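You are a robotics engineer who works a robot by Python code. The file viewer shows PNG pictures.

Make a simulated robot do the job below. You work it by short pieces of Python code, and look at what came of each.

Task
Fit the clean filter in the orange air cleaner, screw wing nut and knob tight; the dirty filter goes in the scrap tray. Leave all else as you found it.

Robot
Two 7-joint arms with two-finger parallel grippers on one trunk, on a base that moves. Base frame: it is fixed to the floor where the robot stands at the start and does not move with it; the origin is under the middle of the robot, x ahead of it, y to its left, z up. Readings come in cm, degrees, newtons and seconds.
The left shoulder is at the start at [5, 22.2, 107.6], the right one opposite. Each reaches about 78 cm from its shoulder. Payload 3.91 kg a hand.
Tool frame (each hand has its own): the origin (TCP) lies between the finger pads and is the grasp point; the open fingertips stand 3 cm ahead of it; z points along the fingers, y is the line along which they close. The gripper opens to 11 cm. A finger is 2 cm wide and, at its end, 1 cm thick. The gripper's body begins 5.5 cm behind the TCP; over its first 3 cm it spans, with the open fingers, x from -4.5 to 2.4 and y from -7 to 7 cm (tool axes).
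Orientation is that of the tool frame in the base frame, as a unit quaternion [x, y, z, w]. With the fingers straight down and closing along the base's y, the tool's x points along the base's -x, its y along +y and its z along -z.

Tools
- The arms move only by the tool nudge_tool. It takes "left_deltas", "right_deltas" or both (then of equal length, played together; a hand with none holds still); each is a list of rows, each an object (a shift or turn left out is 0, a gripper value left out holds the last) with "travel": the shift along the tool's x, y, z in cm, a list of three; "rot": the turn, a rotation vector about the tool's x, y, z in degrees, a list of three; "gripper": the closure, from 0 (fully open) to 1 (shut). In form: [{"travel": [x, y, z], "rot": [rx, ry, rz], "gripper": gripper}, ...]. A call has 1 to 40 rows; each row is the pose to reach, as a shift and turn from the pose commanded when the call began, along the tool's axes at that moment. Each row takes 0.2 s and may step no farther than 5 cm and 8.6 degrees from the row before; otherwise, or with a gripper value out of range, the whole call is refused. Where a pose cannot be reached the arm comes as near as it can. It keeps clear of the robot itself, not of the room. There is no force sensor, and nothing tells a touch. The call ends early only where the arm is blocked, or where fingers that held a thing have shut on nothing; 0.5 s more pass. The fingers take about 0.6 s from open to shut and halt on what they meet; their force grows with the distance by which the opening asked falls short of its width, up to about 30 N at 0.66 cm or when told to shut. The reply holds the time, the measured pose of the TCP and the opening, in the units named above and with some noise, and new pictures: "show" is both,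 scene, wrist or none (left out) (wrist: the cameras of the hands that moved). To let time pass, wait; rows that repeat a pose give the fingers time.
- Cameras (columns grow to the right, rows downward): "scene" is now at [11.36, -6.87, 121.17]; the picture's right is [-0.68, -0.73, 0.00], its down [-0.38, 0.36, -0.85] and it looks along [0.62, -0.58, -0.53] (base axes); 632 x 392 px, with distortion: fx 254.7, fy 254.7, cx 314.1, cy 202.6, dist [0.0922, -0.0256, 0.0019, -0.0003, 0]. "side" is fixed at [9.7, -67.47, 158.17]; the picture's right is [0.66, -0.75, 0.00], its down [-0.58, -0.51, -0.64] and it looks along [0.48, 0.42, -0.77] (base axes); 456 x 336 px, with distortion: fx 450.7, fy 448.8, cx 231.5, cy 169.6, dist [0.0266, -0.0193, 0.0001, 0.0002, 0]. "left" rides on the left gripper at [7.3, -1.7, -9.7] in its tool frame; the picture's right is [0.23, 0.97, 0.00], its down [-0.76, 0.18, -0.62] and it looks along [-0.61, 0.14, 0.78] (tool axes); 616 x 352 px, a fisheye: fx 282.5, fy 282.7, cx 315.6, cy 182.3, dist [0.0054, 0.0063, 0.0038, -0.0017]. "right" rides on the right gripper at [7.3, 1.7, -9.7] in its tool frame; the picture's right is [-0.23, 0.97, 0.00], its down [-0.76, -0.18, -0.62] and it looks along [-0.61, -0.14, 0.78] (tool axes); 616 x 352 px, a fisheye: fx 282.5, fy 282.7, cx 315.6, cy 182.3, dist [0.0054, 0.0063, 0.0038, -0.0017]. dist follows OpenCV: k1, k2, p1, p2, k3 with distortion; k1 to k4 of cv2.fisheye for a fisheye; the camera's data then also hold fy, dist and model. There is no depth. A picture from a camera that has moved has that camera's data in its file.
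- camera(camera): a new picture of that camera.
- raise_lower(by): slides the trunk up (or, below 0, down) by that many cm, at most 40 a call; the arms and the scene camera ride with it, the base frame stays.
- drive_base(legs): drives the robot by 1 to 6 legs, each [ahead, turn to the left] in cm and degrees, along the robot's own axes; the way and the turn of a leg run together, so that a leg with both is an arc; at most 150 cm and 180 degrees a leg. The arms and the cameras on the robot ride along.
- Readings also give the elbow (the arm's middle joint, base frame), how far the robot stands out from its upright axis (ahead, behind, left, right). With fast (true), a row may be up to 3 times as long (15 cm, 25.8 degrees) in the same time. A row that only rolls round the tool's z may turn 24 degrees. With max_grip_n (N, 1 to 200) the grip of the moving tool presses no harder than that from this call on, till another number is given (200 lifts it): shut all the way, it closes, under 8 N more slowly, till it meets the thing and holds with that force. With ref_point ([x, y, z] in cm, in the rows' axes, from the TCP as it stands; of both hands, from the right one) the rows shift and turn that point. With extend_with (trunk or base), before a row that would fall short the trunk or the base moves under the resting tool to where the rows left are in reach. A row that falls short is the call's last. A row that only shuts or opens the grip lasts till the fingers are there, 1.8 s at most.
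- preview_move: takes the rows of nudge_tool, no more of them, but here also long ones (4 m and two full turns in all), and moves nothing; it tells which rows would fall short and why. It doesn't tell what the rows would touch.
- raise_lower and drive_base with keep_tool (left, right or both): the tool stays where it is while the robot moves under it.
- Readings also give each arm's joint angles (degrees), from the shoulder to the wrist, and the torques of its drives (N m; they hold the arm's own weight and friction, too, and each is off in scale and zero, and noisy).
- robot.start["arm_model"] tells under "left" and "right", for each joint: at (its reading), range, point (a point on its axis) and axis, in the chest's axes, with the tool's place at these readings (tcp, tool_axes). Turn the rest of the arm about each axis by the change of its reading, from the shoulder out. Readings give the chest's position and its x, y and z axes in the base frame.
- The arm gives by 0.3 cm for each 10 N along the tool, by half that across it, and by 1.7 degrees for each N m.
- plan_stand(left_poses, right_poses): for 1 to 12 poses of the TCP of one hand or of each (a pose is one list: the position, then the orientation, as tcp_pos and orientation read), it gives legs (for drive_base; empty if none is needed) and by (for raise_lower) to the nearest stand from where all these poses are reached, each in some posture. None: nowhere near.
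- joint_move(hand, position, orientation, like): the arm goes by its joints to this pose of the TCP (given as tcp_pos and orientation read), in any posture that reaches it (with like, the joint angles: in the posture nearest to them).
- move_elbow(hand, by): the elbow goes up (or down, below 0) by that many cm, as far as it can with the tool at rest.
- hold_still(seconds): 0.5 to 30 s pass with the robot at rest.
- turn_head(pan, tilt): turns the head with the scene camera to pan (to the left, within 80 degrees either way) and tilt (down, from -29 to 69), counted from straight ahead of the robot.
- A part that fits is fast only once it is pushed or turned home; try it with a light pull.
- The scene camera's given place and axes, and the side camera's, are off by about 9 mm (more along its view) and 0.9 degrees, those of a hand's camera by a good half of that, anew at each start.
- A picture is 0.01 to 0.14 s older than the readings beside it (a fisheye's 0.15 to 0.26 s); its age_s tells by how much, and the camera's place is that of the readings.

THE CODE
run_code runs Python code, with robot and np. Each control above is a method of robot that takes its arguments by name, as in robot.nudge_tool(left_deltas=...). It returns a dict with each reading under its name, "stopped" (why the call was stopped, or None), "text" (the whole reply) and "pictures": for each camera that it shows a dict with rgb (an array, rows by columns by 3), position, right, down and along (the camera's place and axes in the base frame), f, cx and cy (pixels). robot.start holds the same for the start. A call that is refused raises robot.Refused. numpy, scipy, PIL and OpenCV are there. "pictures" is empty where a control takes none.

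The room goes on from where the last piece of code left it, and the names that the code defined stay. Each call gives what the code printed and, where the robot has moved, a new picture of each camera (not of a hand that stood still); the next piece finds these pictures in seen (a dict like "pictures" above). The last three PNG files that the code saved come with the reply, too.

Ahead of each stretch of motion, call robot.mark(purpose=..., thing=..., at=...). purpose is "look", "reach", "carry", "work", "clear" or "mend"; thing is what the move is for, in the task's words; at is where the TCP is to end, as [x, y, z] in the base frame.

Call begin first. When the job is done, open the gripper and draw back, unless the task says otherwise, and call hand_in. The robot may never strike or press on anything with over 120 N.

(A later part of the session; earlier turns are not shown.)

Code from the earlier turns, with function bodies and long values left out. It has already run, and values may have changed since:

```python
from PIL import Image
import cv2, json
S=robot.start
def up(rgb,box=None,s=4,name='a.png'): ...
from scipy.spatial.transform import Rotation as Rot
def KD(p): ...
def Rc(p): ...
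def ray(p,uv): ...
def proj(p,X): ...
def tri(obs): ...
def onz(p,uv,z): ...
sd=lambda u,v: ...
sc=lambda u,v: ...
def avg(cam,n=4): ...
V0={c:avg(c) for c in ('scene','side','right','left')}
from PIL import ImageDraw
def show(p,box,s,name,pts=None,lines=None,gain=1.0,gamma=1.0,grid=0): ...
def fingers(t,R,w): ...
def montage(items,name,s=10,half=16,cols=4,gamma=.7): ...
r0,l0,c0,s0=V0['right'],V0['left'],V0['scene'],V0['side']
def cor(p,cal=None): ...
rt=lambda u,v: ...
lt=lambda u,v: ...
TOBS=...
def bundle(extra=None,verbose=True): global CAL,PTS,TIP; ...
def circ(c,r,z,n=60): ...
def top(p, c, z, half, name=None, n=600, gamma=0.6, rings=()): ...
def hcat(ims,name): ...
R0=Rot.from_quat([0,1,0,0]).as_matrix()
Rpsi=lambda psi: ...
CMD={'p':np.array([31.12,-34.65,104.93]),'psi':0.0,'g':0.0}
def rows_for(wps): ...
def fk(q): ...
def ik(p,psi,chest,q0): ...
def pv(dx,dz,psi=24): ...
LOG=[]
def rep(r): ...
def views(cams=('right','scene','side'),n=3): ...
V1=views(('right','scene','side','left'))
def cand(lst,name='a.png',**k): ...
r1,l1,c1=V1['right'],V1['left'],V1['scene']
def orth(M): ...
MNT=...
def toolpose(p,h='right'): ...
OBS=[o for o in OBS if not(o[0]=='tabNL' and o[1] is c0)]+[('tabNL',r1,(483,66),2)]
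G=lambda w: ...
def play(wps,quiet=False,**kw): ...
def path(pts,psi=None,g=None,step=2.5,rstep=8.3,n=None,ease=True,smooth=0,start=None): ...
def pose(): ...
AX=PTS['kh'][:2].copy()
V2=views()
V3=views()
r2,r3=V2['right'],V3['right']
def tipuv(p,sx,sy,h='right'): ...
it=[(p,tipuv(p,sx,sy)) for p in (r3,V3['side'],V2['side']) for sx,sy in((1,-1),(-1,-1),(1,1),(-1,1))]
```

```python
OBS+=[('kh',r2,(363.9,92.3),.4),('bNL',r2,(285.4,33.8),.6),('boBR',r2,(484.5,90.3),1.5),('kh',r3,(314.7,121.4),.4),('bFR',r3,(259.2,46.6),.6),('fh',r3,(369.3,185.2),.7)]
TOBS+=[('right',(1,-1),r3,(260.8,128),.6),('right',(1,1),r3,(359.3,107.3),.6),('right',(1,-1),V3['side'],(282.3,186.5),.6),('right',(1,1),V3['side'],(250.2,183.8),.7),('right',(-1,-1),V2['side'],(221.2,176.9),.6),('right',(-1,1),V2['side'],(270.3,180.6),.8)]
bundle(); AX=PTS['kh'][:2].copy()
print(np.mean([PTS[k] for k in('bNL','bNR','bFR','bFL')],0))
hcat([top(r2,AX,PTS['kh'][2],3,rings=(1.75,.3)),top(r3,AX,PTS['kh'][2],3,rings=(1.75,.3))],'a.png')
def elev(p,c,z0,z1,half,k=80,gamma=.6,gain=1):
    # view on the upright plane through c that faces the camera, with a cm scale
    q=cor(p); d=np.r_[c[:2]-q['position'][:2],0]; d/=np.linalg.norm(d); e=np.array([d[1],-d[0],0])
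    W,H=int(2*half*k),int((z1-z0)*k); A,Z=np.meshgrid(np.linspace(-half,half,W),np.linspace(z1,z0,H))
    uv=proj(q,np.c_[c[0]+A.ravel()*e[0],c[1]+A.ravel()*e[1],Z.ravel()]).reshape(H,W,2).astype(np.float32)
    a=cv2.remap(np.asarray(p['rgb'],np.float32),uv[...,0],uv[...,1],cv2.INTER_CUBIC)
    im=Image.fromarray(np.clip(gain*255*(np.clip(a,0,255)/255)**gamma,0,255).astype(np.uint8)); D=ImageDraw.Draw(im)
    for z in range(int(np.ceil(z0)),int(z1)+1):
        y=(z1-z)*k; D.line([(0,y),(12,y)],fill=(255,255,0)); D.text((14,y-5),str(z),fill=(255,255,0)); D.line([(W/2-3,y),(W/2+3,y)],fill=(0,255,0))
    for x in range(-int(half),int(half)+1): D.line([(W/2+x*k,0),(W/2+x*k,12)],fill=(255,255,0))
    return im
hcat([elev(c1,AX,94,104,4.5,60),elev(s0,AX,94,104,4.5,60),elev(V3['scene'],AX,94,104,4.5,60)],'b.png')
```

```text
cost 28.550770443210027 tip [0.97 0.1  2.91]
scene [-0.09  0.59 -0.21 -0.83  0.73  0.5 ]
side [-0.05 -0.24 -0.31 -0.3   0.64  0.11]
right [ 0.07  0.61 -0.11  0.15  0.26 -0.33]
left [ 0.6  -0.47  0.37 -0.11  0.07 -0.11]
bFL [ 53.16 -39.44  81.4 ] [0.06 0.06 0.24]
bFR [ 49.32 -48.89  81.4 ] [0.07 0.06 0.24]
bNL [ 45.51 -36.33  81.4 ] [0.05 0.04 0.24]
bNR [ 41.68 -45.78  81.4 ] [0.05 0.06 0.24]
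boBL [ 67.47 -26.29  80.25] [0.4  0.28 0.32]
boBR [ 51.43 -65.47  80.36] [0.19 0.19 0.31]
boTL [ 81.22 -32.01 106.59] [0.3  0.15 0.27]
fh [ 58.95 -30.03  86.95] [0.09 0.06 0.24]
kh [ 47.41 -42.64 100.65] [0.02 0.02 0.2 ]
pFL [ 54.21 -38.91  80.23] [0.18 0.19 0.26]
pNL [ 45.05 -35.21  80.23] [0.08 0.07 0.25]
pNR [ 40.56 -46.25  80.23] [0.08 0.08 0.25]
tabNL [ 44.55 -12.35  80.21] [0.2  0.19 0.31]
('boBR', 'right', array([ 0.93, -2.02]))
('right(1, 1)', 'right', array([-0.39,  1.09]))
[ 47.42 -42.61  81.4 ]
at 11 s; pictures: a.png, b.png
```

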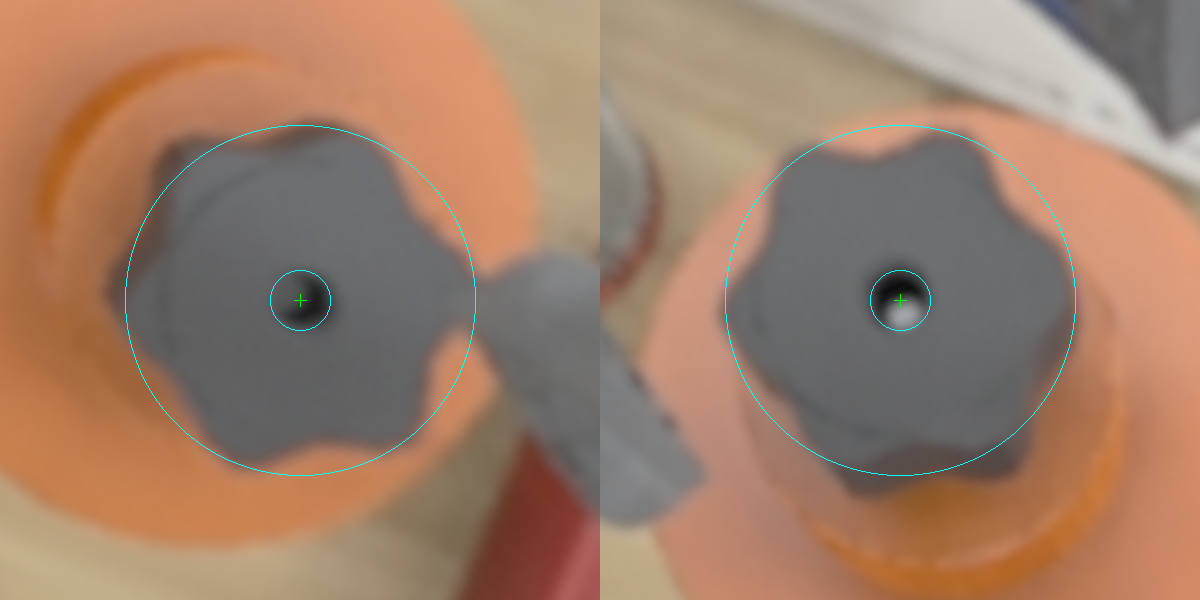

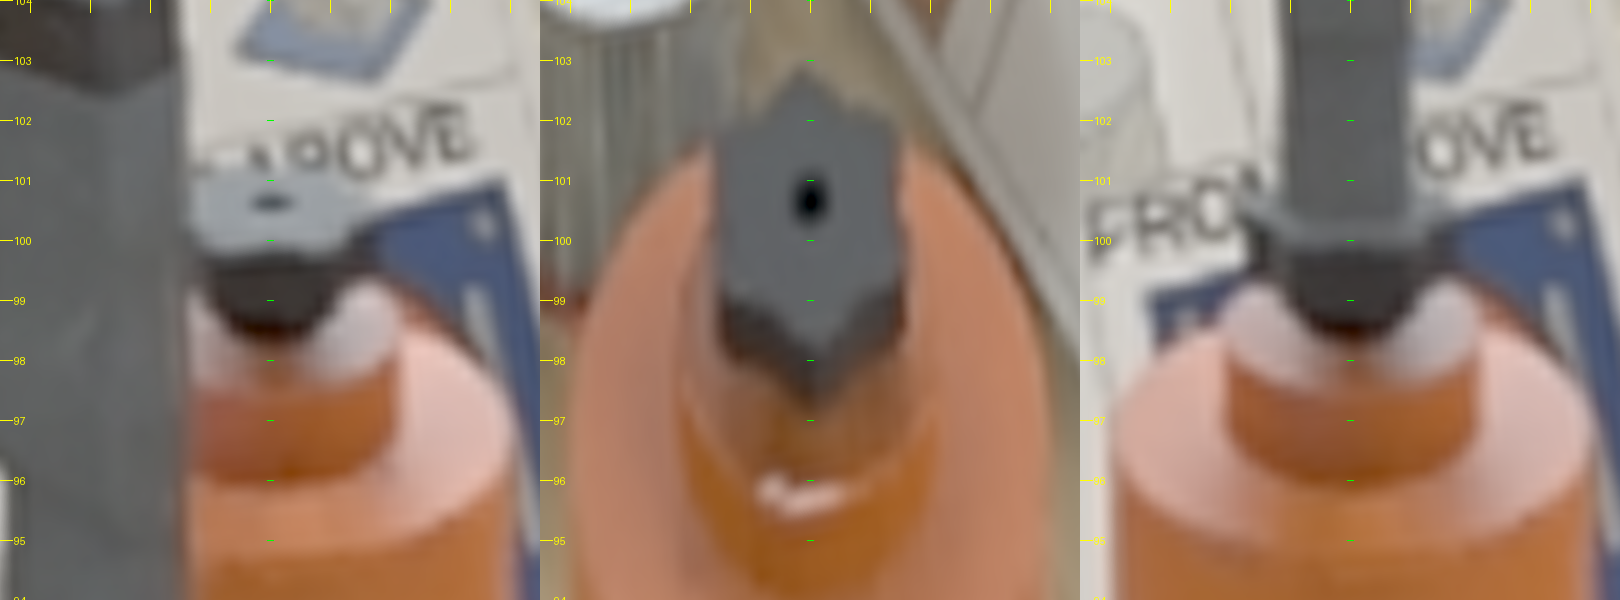

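```python
def grip(g,n=1): return [(CMD['p'].copy(),CMD['psi'],g)]*n
def then_grip(w,g,n=1): return w+[(w[-1][0],w[-1][1],g)]*n
robot.mark(purpose='reach',thing='knob',at=[47.42,-42.66,102.1])
w=path([[47.42,-42.67,102.1]],psi=321,g=G(5.0),step=1.0)
w=then_grip(w,G(5.0),1); w=then_grip(w,1.0,1)
r=play(w); pose()
V4=views()
hcat([show(V4['right'],(230,60,410,220),4,'tmp.jpg',gamma=.6,grid=20),elev(V4['side'],AX,94,104,4.5,60)],'a.png')
```

```text
t 12.8 stop None tcp [47.37, -42.57, 102.03] cmd [ 47.42 -42.67 102.1 ] psi 320.74/321.0 tilt [-0.18  0.18] w 3.39
   q [-11.9, 133.9, 0.9, 95.8, -47.0, 74.9, 145.7] tau [6.91, 7.81, 4.18, -4.17, -0.29, -0.05, 0.04] chest [8.15, 0.04, 107.64]
   true [ 47.3  -42.73 102.19] err [-0.12 -0.06  0.09] psi err -0.23 tilt [-0.18  0.13] tip [ 47.29 -42.72  99.39]
at 13 s; pictures: scene, right, side, a.png
```

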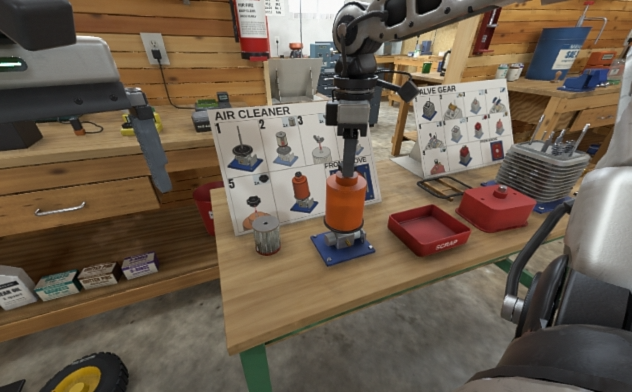

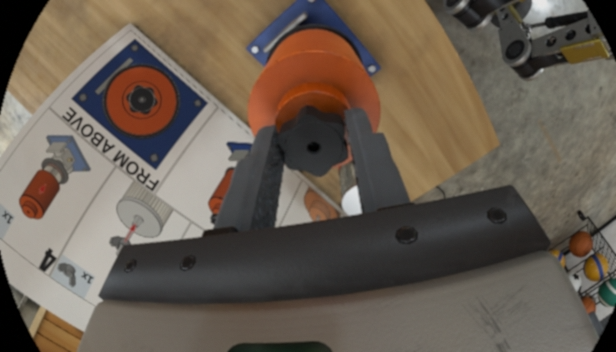

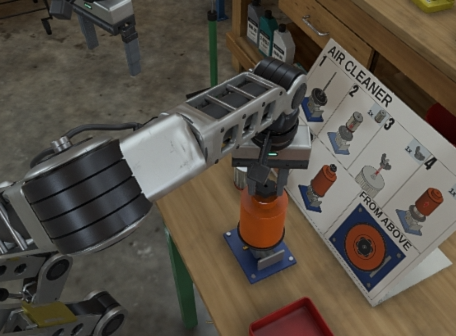

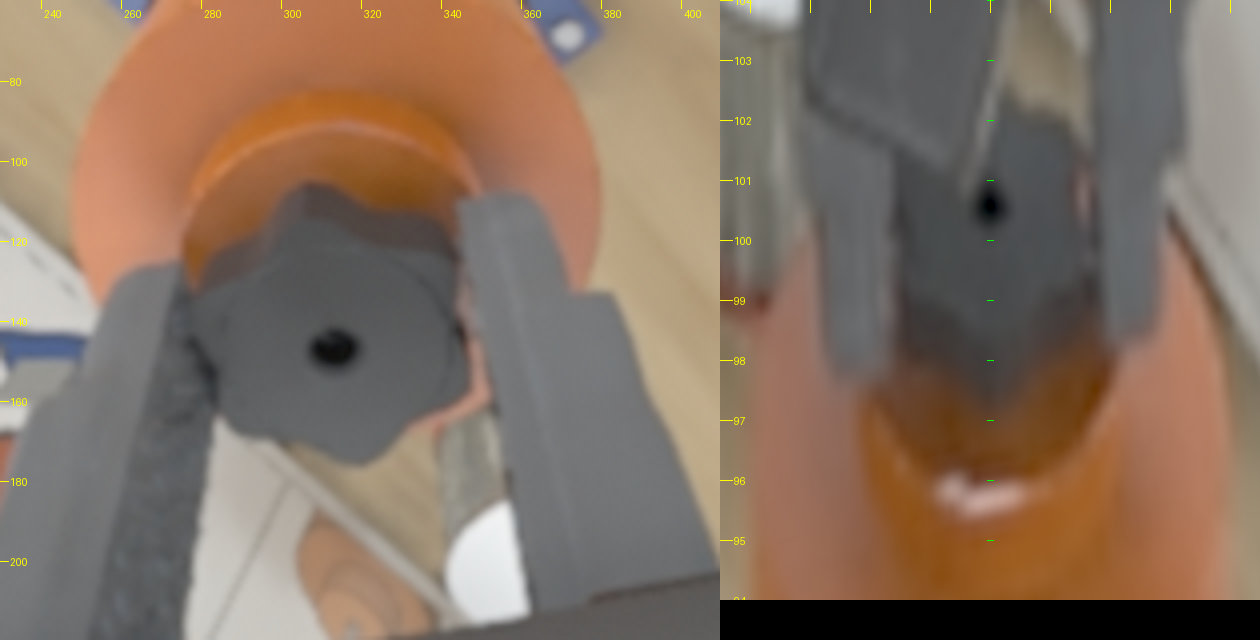

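```python
def helix(psi1,z1,off=(0,0),rstep=14,first=(),g=None,c=None):
    c=AX if c is None else c
    a0,p0=CMD['psi'],CMD['p']; sg=np.sign(psi1-a0)
    A=[a0+sg*f for f in first]; b=A[-1] if A else a0
    m=int(np.ceil(abs(psi1-b)/rstep)); wt=np.r_[.5,np.ones(m-1),.5]; A+=list(b+(psi1-b)*np.cumsum(wt)/wt.sum())
    out=[]; P=lambda a:c-(Rpsi(a)@np.r_[off,0])[:2]; e0=p0[:2]-P(a0)
    for i,a in enumerate(A):
        f=(a-a0)/(psi1-a0); out.append((np.r_[P(a)+e0*max(0,1-(i+1)/3),p0[2]+f*(z1-p0[2])],a,g))
    return out
def intool(p,uv,zt):
    q=cor(p); t,R=toolpose(p); o=R.T@(q['position']-t); d=R.T@ray(q,uv); return o+d*(zt-o[2])/d[2]
def dark(p,uv,rad=8):
    a=np.asarray(p['rgb'],float).mean(2); u,v=int(round(uv[0])),int(round(uv[1]))
    s=a[v-rad:v+rad+1,u-rad:u+rad+1]; wgt=np.clip(np.median(s)-s-.25*(np.median(s)-s.min()),0,None)
    Y,X=np.mgrid[-rad:rad+1,-rad:rad+1]; return np.array([u+(wgt*X).sum()/wgt.sum(),v+(wgt*Y).sum()/wgt.sum()])
uv=dark(V4['right'],(313,147)); ko=intool(V4['right'],uv,102.19-100.65); print(uv,ko)
robot.mark(purpose='work',thing='knob',at=[47.41,-42.64,102.3])
r=play(helix(141,102.2,off=ko[:2]*.7,first=(2,5,10))); pose()
V5=views()
uv=dark(V5['right'],(313,147)); print(uv,tri([(cor(V5['right']),uv),(cor(V4['right']),dark(V4['right'],(313,147)))]))
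hcat([show(V5['right'],(230,60,410,220),4,'tmp.jpg',gamma=.6,grid=20),elev(V5['side'],AX,94,104,4,60),elev(V5['scene'],AX,94,104,4,60)],'a.png')
```

```text
[313.25 146.92] [-0.    0.    1.54]
t 16.6 stop None tcp [47.48, -42.47, 102.17] cmd [ 47.4  -42.63 102.2 ] psi 140.99/141.0 tilt [0.11 0.04] w 3.39
   q [-19.7, 115.6, 25.6, 95.8, -65.7, 91.2, -23.1] tau [7.18, 8.09, 5.94, -2.83, -0.45, 0.64, -0.11] chest [8.12, 0.02, 107.44]
   true [ 47.38 -42.55 102.11] err [-0.03  0.08 -0.09] psi err -0.08 tilt [0.07 0.04] tip [ 47.38 -42.55  99.31]
[313.91 147.34] (array([ 47.35, -42.65, 100.5 ]), [array([0.8, 0. ]), array([0.8, 0. ])])
at 17 s; pictures: scene, right, side, a.png
```

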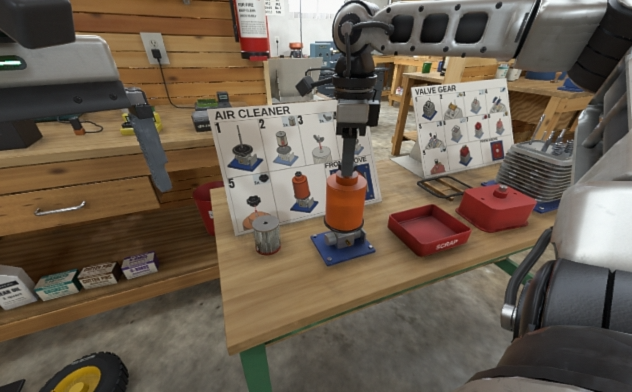

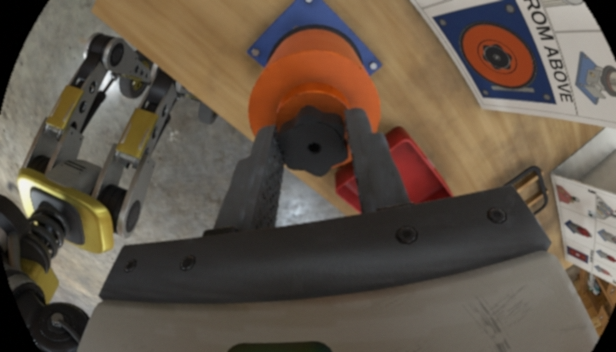

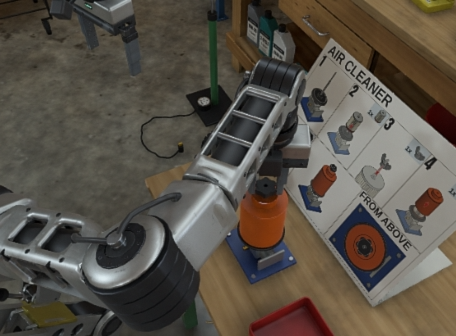

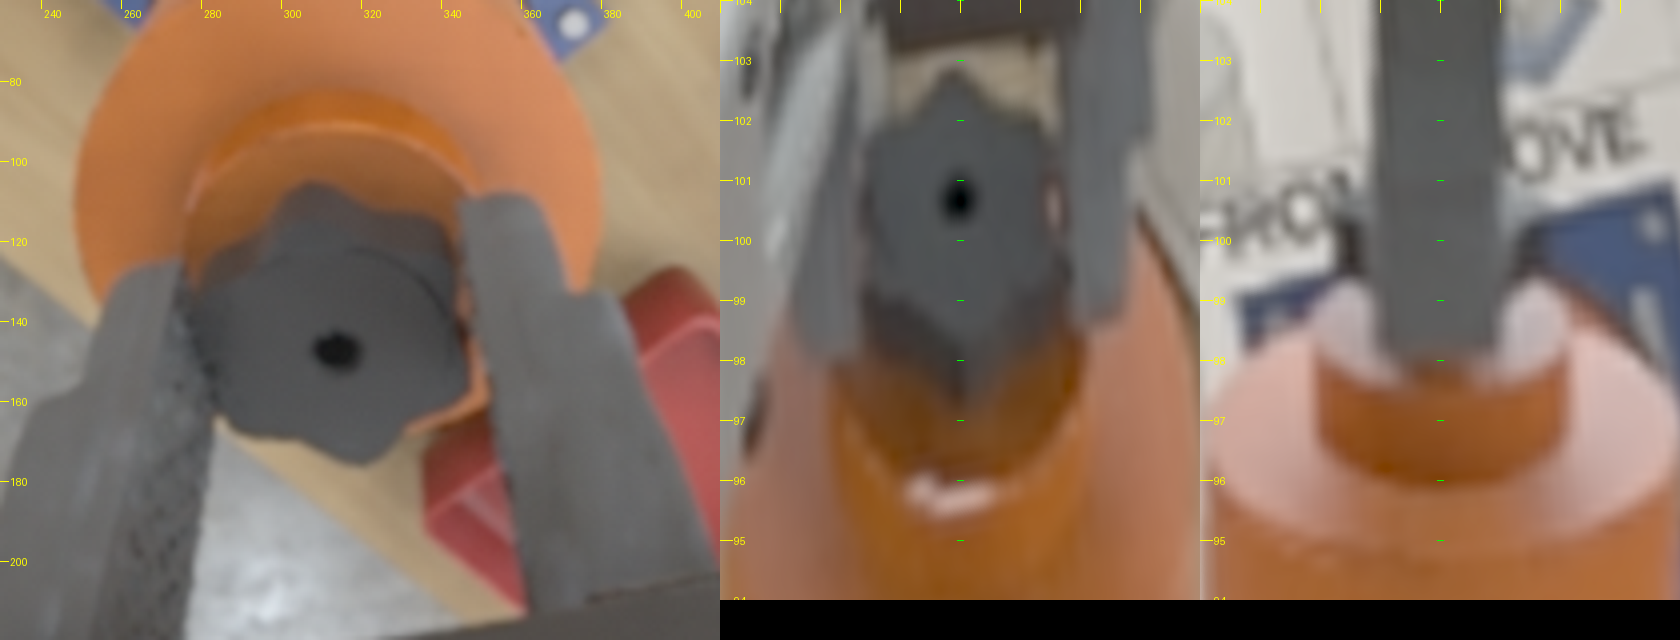

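```python
AX=np.array([47.40,-42.62])
r=play(helix(21,102.35)); pose()
V6=views()
def zaxis(p,uv,c=None):
    c=PTS['kh'][:2] if c is None else c
    q=cor(p); d=ray(q,uv); s=np.dot(c-q['position'][:2],d[:2])/np.dot(d[:2],d[:2]); return q['position']+s*d
for V in (V0,V3,V4,V5,V6):
    uv=dark(V['side'],(265,185),4); print(uv,zaxis(V['side'],uv))
print(dark(V6['right'],(313,147)))
hcat([show(V6['right'],(230,60,410,220),4,'tmp.jpg',gamma=.6,grid=20),elev(V6['side'],AX,94,104,4,60),elev(V6['scene'],AX,94,104,4,60)],'a.png')
```

```text
t 18.9 stop None tcp [47.33, -42.52, 102.21] cmd [ 47.4  -42.62 102.35] psi 20.87/21.0 tilt [-0.06 -0.34] w 3.39
   q [-26.7, 110.9, 36.9, 96.2, -70.7, 96.5, -141.0] tau [8.17, 7.89, 7.14, -2.62, -0.58, -0.04, -0.12] chest [8.06, 0.05, 107.65]
   true [ 47.43 -42.52 102.31] err [ 0.03  0.1  -0.04] psi err -0.30 tilt [-0.25 -0.39] tip [ 47.41 -42.54  99.51]
[265.47 185.17] [ 47.41 -42.65 100.67]
[265.35 185.41] [ 47.41 -42.64 100.61]
[265.32 185.56] [ 47.41 -42.64 100.57]
[265.31 185.15] [ 47.4  -42.63 100.67]
[263.88 186.22] [ 47.28 -42.45 100.35]
[313.12 147.09]
at 19 s; pictures: scene, right, side, a.png
```

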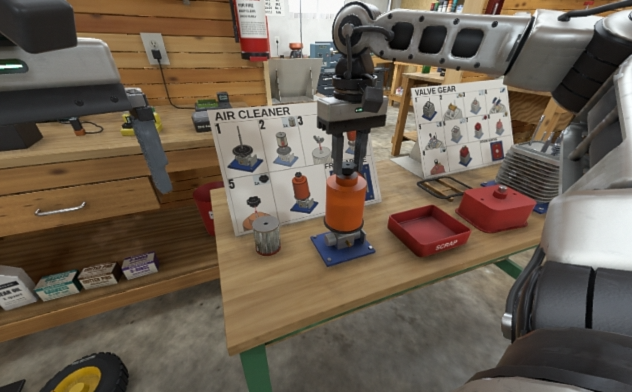

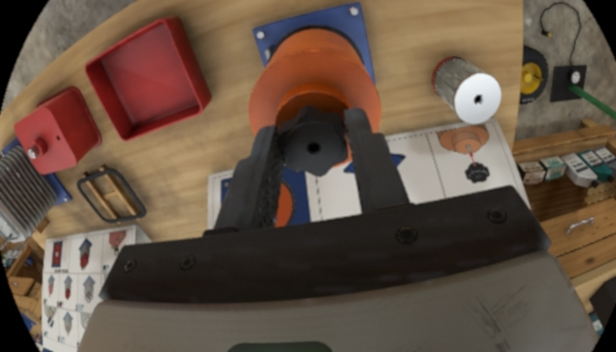

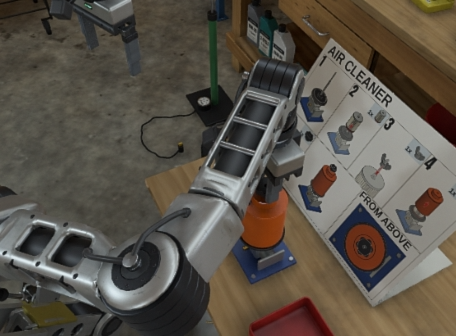

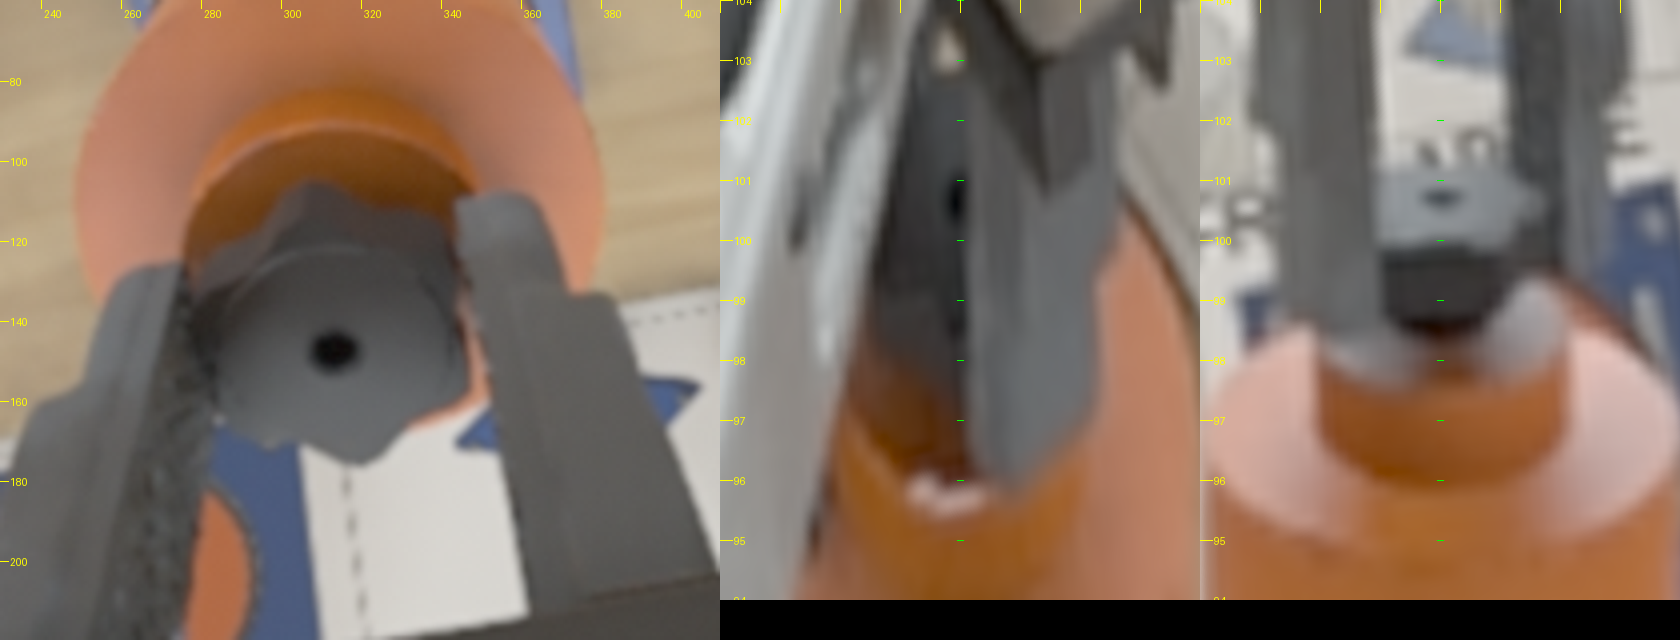

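```python
def rewind(psi1,z,wopen,gclose=1.0,c=None):
    c=AX if c is None else c
    a0=CMD['psi']; p0=CMD['p'].copy(); p=np.r_[c,z]
    w=[(p0,a0,G(wopen))]
    m=int(np.ceil(abs(psi1-a0)/23.)); wt=np.r_[.5,np.ones(m-1),.5]; f=np.cumsum(wt)/wt.sum()
    w+=[(p0+(p-p0)*k,a0+k*(psi1-a0),G(wopen)) for k in f]
    w+=[(p,psi1,G(wopen)),(p,psi1,gclose)]
    return w
def chain(w,f,*a,**k):
    old=dict(CMD); CMD['p'],CMD['psi']=np.array(w[-1][0]),w[-1][1]
    try: return w+f(*a,**k)
    finally: CMD.update(old)
def shift(a,b,box):
    x0,y0,x1,y1=box; A=np.asarray(a['rgb'],np.float32)[y0:y1,x0:x1]; m=14
    B=np.asarray(b['rgb'],np.float32)[y0-m:y1+m,x0-m:x1+m]; k=5
    A=cv2.resize(A,None,fx=k,fy=k,interpolation=cv2.INTER_CUBIC);B=cv2.resize(B,None,fx=k,fy=k,interpolation=cv2.INTER_CUBIC)
    R=cv2.matchTemplate(B,A,cv2.TM_CCOEFF_NORMED); _,mx,_,l=cv2.minMaxLoc(R); return np.array(l)/k-m,round(mx,3)
turned=300; zg=102.1
def knob_off_stroke():
    global turned,Vk
    z=zg+turned/3600.
    w=rewind(321,z,4.5); w=chain(w,helix,21,z+.083+.25,rstep=20)
    r=play(w); turned+=300; pose()
    Vk=views(('right','scene'))
    uv=dark(Vk['scene'],proj(cor(Vk['scene']),np.r_[AX,100.65+turned/3600]),3)
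    print('turned',turned,'knob in hand',dark(Vk['right'],(313,147)),'cover shift',shift(V6['right'],Vk['right'],(270,45,360,98)),'scene',shift(V6['scene'],Vk['scene'],(343,158,354,172)),zaxis(Vk['scene'],uv))
    hcat([show(Vk['right'],(230,60,410,220),4,'tmp.jpg',gamma=.6,grid=20),elev(Vk['scene'],AX,94,104,4,60)],'a.png')
knob_off_stroke()
```

```text
t 26.7 stop None tcp [47.42, -42.66, 102.47] cmd [ 47.4  -42.62 102.52] psi 20.73/21.0 tilt [-0.27 -0.18] w 3.39
   q [-27.1, 110.7, 37.9, 96.0, -70.8, 97.0, -141.0] tau [8.9, 8.24, 7.43, -2.88, -0.51, 0.69, -0.07] chest [8.18, 0.05, 107.53]
   true [ 47.35 -42.52 102.24] err [-0.05  0.1  -0.27] psi err -0.25 tilt [-0.16 -0.13] tip [ 47.34 -42.52  99.44]
turned 600 knob in hand [312.76 145.87] cover shift (array([-0.6, -1.2]), 0.977) scene (array([ 0.2, -0.6]), 0.984) [ 47.39 -42.65 100.74]
at 27 s; pictures: scene, side, a.png
```

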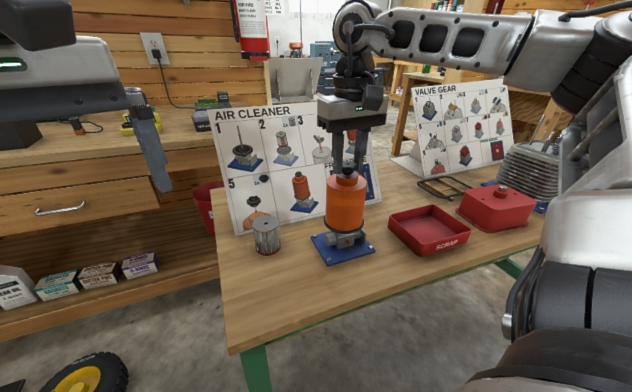

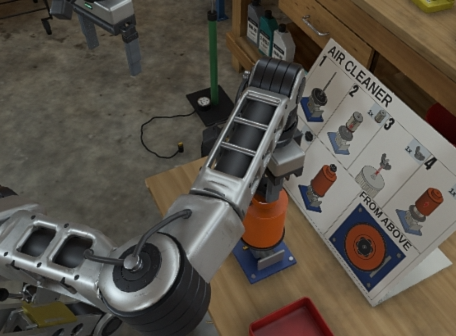

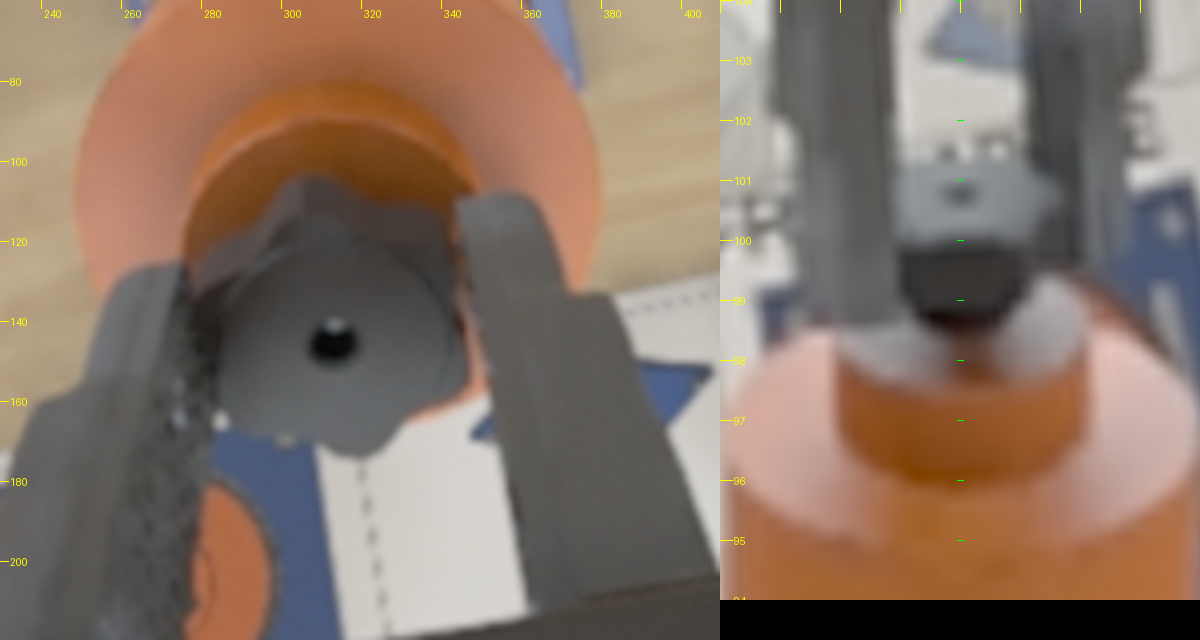

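```python
knob_off_stroke()
```

```text
t 34.5 stop None tcp [47.45, -42.67, 102.52] cmd [ 47.4  -42.62 102.6 ] psi 20.85/21.0 tilt [-0.02 -0.11] w 3.39
   q [-26.3, 111.0, 37.0, 96.0, -70.5, 96.6, -141.0] tau [9.59, 9.76, 7.97, -2.88, -0.43, 0.09, -0.08] chest [8.16, 0.03, 107.49]
   true [ 47.34 -42.56 102.38] err [-0.06  0.06 -0.22] psi err -0.12 tilt [ 0.04 -0.2 ] tip [ 47.34 -42.57  99.58]
turned 900 knob in hand [312.54 145.17] cover shift (array([-1. , -2.2]), 0.973) scene (array([-0.2, -1. ]), 0.971) [ 47.44 -42.61 100.59]
at 34 s; pictures: scene, side, a.png
```

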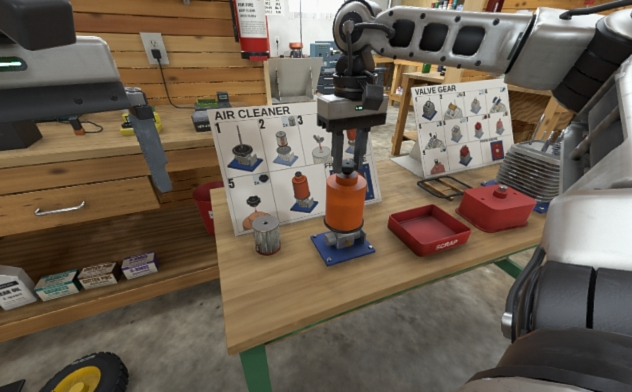

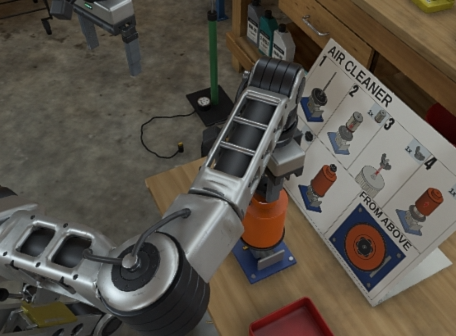

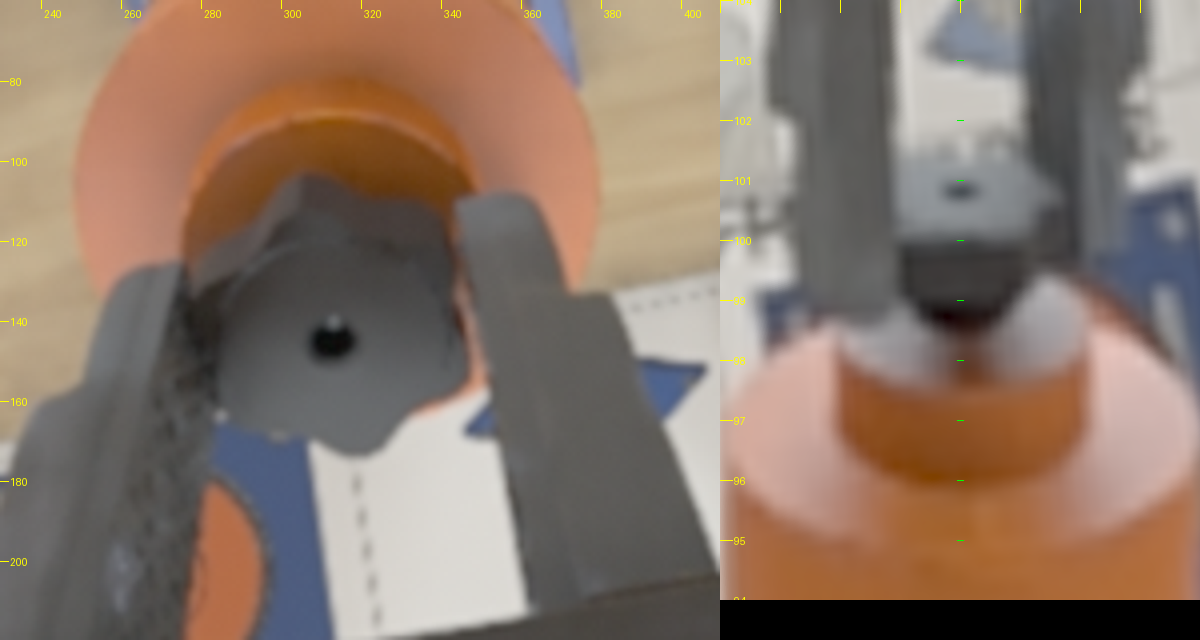

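```python
knob_off_stroke()
```

```text
t 42.3 stop None tcp [47.4, -42.44, 102.46] cmd [ 47.4  -42.62 102.68] psi 21.09/21.0 tilt [0.04 0.23] w 3.39
   q [-27.9, 110.1, 39.4, 95.9, -71.1, 97.6, -140.7] tau [9.2, 9.6, 7.81, -2.6, -0.23, 0.2, -0.1] chest [8.13, -0.08, 107.63]
   true [ 47.35 -42.63 102.63] err [-0.05 -0.01 -0.06] psi err -0.14 tilt [0.12 0.11] tip [ 47.35 -42.62  99.83]
turned 1200 knob in hand [312.74 144.9 ] cover shift (array([-1.4, -1.4]), 0.964) scene (array([ 0. , -0.8]), 0.964) [ 47.44 -42.61 100.85]
at 42 s; pictures: scene, side, a.png
```

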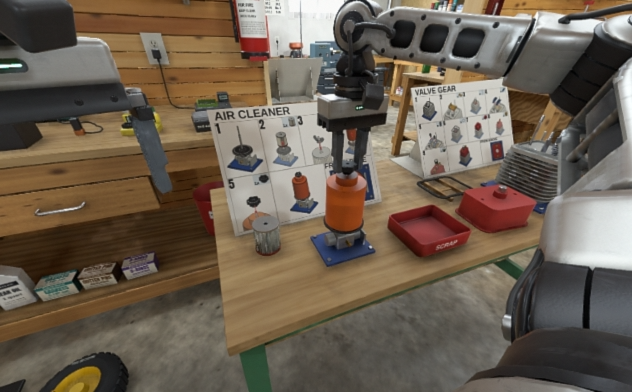

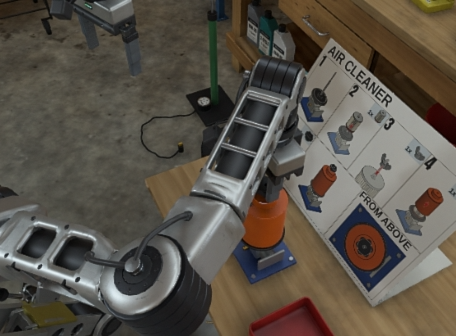

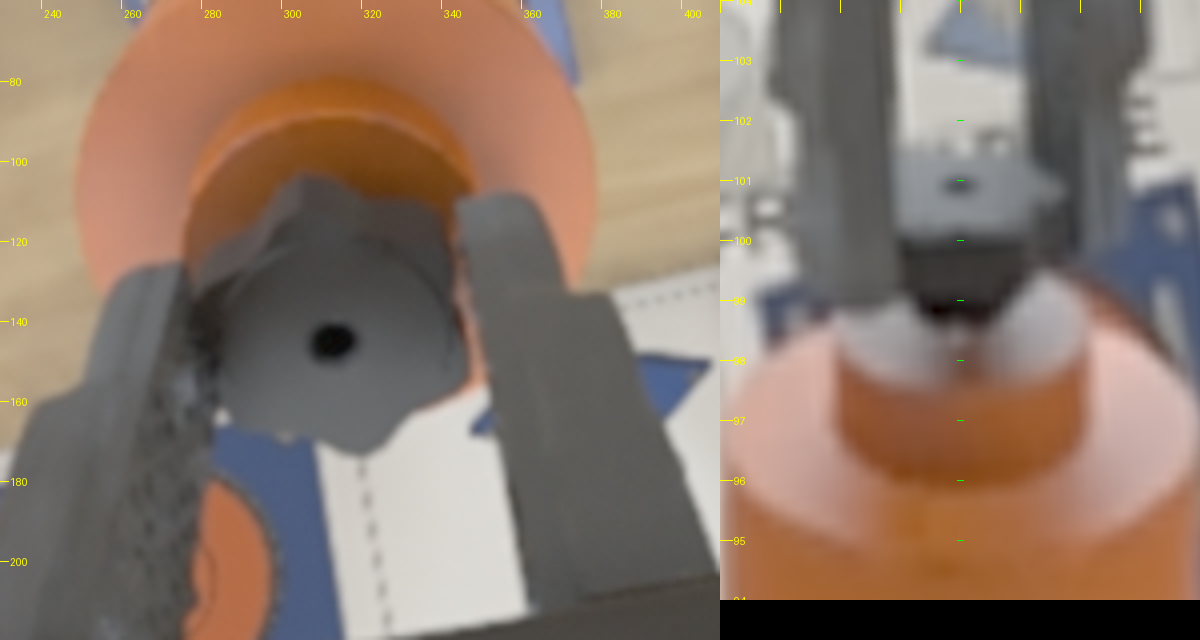

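```python
def addlift(w,dz,k=5):
    n=len(w); return [(p+[0,0,dz*max(0,(i-(n-1-k))/k)],a,g) for i,(p,a,g) in enumerate(w)]
def knob_off_stroke():
    global turned,Vk
    z=zg+turned/3600.-.1
    w=rewind(321,z,4.5); w=chain(w,lambda:addlift(helix(21,z+.083+.1,rstep=20),.45))
    r=play(w); turned+=300; t,_,_=pose()
    Vk=views(('right','scene'))
    a,b=shift(V6['scene'],Vk['scene'],(343,160,353,172)),shift(V6['scene'],Vk['scene'],(322,180,372,262))
    print('turned',turned,'knob in hand',dark(Vk['right'],(313,147)),'cover shift',shift(V6['right'],Vk['right'],(270,45,360,98)),'rise',.083+(b[0][1]-a[0][1])*.215,a,'thread alone',turned/3600)
    hcat([show(Vk['right'],(230,60,410,220),4,'tmp.jpg',gamma=.6,grid=20),elev(Vk['scene'],AX,94,104,4,60)],'a.png')
knob_off_stroke()
```

```text
t 50.1 stop None tcp [47.41, -42.55, 102.89] cmd [ 47.4  -42.62 102.97] psi 20.87/21.0 tilt [-0.11  0.02] w 3.39
   q [-26.3, 111.3, 37.8, 95.2, -69.9, 97.7, -141.4] tau [7.43, 7.78, 5.66, -1.86, -0.03, 0.19, -0.06] chest [8.2, 0.01, 107.45]
   true [ 47.28 -42.63 103.12] err [-0.12 -0.01  0.15] psi err -0.24 tilt [-0.1   0.05] tip [ 47.27 -42.62 100.32]
turned 1500 knob in hand [313.35 147.13] cover shift (array([-0.4, -1.2]), 0.929) rise 0.9859999999999998 (array([ 0.4, -4.6]), 0.919) thread alone 0.4166666666666667
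at 50 s; pictures: scene, right, side, a.png
```

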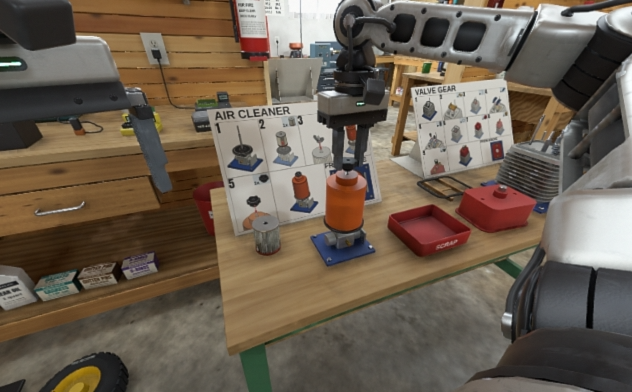

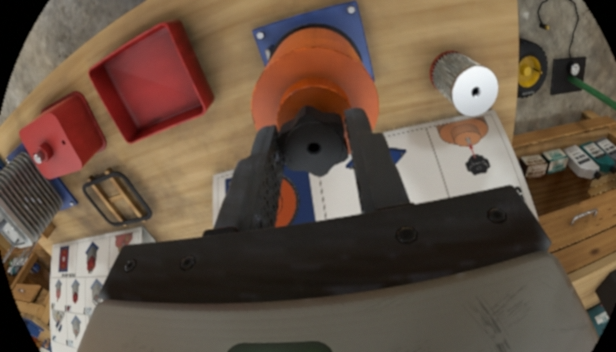

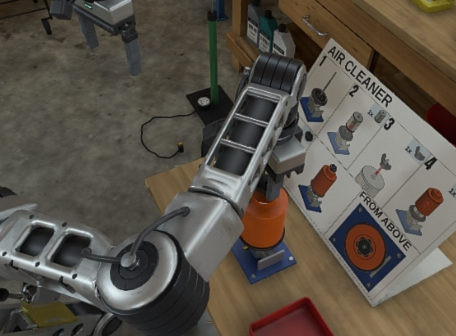

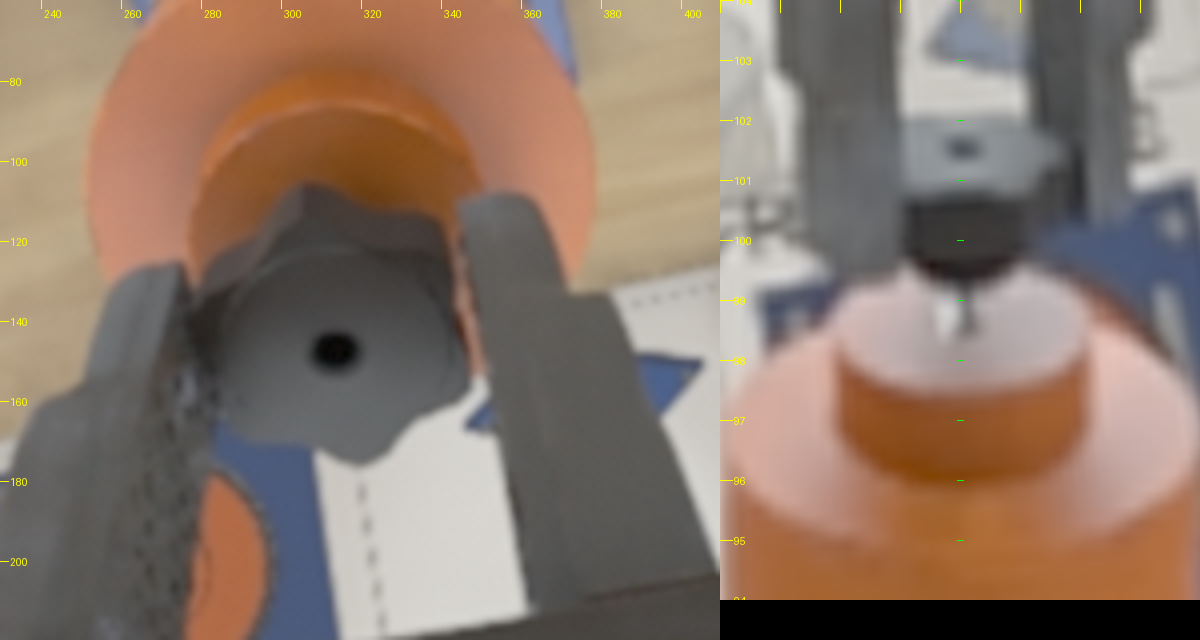

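```python
VK_off=Vk
ZT=80.2
C0=np.array([47,-43.]); 
spots={'knob':np.array([47.3,-60.5]),'nut':np.array([49.8,-55.]),'cover':np.array([46.6,-27.0])}
ims=[]
for p in (Vk['right'],s0):
    im=top(p,C0,ZT,28,n=800,gamma=.8); D=ImageDraw.Draw(im); T=lambda q:(400-(q[1]-C0[1])/28*400,400-(q[0]-C0[0])/28*400)
    for k,rad in(('knob',1.75),('nut',1.5),('cover',4)):
        x,y=T(spots[k]); s=rad/28*400; D.ellipse([x-s,y-s,x+s,y+s],outline=(0,255,0))
    for x in range(20,80,10):
        for y in range(-70,-10,10):
            u,v=T((x,y)); D.ellipse([u-1,v-1,u+1,v+1],fill=(255,255,0)); D.text((u+2,v),'%d,%d'%(x,y),fill=(255,255,0))
    ims.append(im)
hcat(ims,'a.png')
for psi in (21,35,50):
    print(psi,robot.preview_move(right_deltas=rows_for([([47.4,-42.62,106],21,None),([47.3,-60.5,104],psi,None),([47.3,-60.5,83.7],psi,None)]))['text'])
```

```text
21 right hand would fall short: row 2, 3 (row 2: joint 7 at its end (1 is at the shoulder); short by 2.2 cm and 0.0 degrees; another posture of the arm reaches the last pose; with extend_with the robot looks for a place from which the rows are in reach)
35 every row is in reach
50 every row is in reach
at 50 s; pictures: scene, side, a.png
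```

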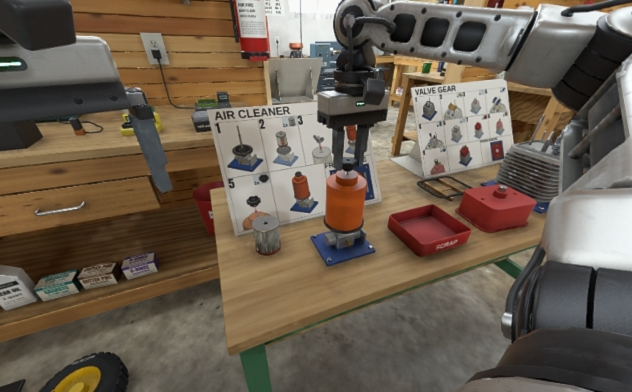

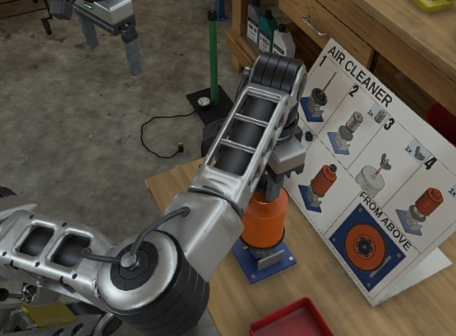

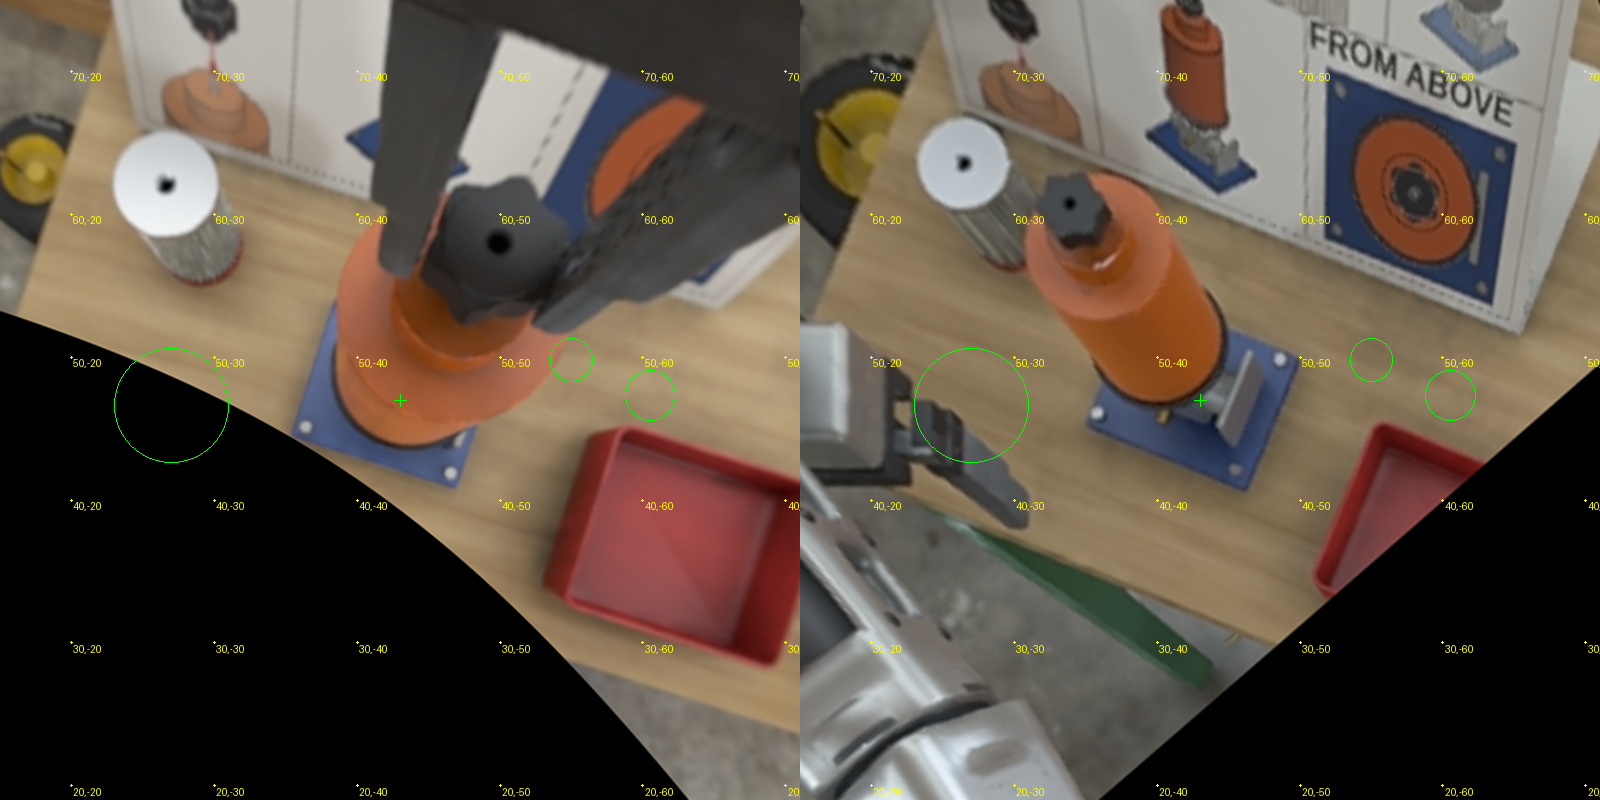

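```python
k=spots['knob']
robot.mark(purpose='carry',thing='knob',at=[k[0],k[1],83.7])
w=path([np.r_[AX,107],[k[0],k[1]+2,105],np.r_[k,92],np.r_[k,85]],smooth=2.2,step=2.6)
n=len(w); w=[(p,21+19*np.clip((i-2)/8,0,1),g) for i,(p,a,g) in enumerate(w)]
w=chain(w,path,[np.r_[k,83.7]],step=.5)
r=play(w); pose()
V7=views()
print(dark(V7['right'],(313,147)))
hcat([show(V7['right'],(230,60,410,220),4,'tmp.jpg',gamma=.6,grid=20),elev(V7['side'],k,77,87,4,60),elev(V7['scene'],k,77,87,4,60)],'a.png')
```

```text
t 54.8 stop None tcp [47.12, -60.45, 83.87] cmd [ 47.3 -60.5  83.7] psi 39.99/40.0 tilt [-0.32  0.12] w 3.39
   q [-53.3, 106.9, 27.2, 65.1, -68.4, 70.6, -157.6] tau [7.46, 7.09, 4.5, -1.85, -0.01, 0.01, -0.07] chest [8.2, 0.02, 107.44]
   true [ 47.21 -60.42  83.84] err [-0.09  0.08  0.14] psi err 0.01 tilt [-0.1  -0.03] tip [ 47.2  -60.42  81.04]
[312.73 147.63]
at 55 s; pictures: scene, right, side, a.png
```

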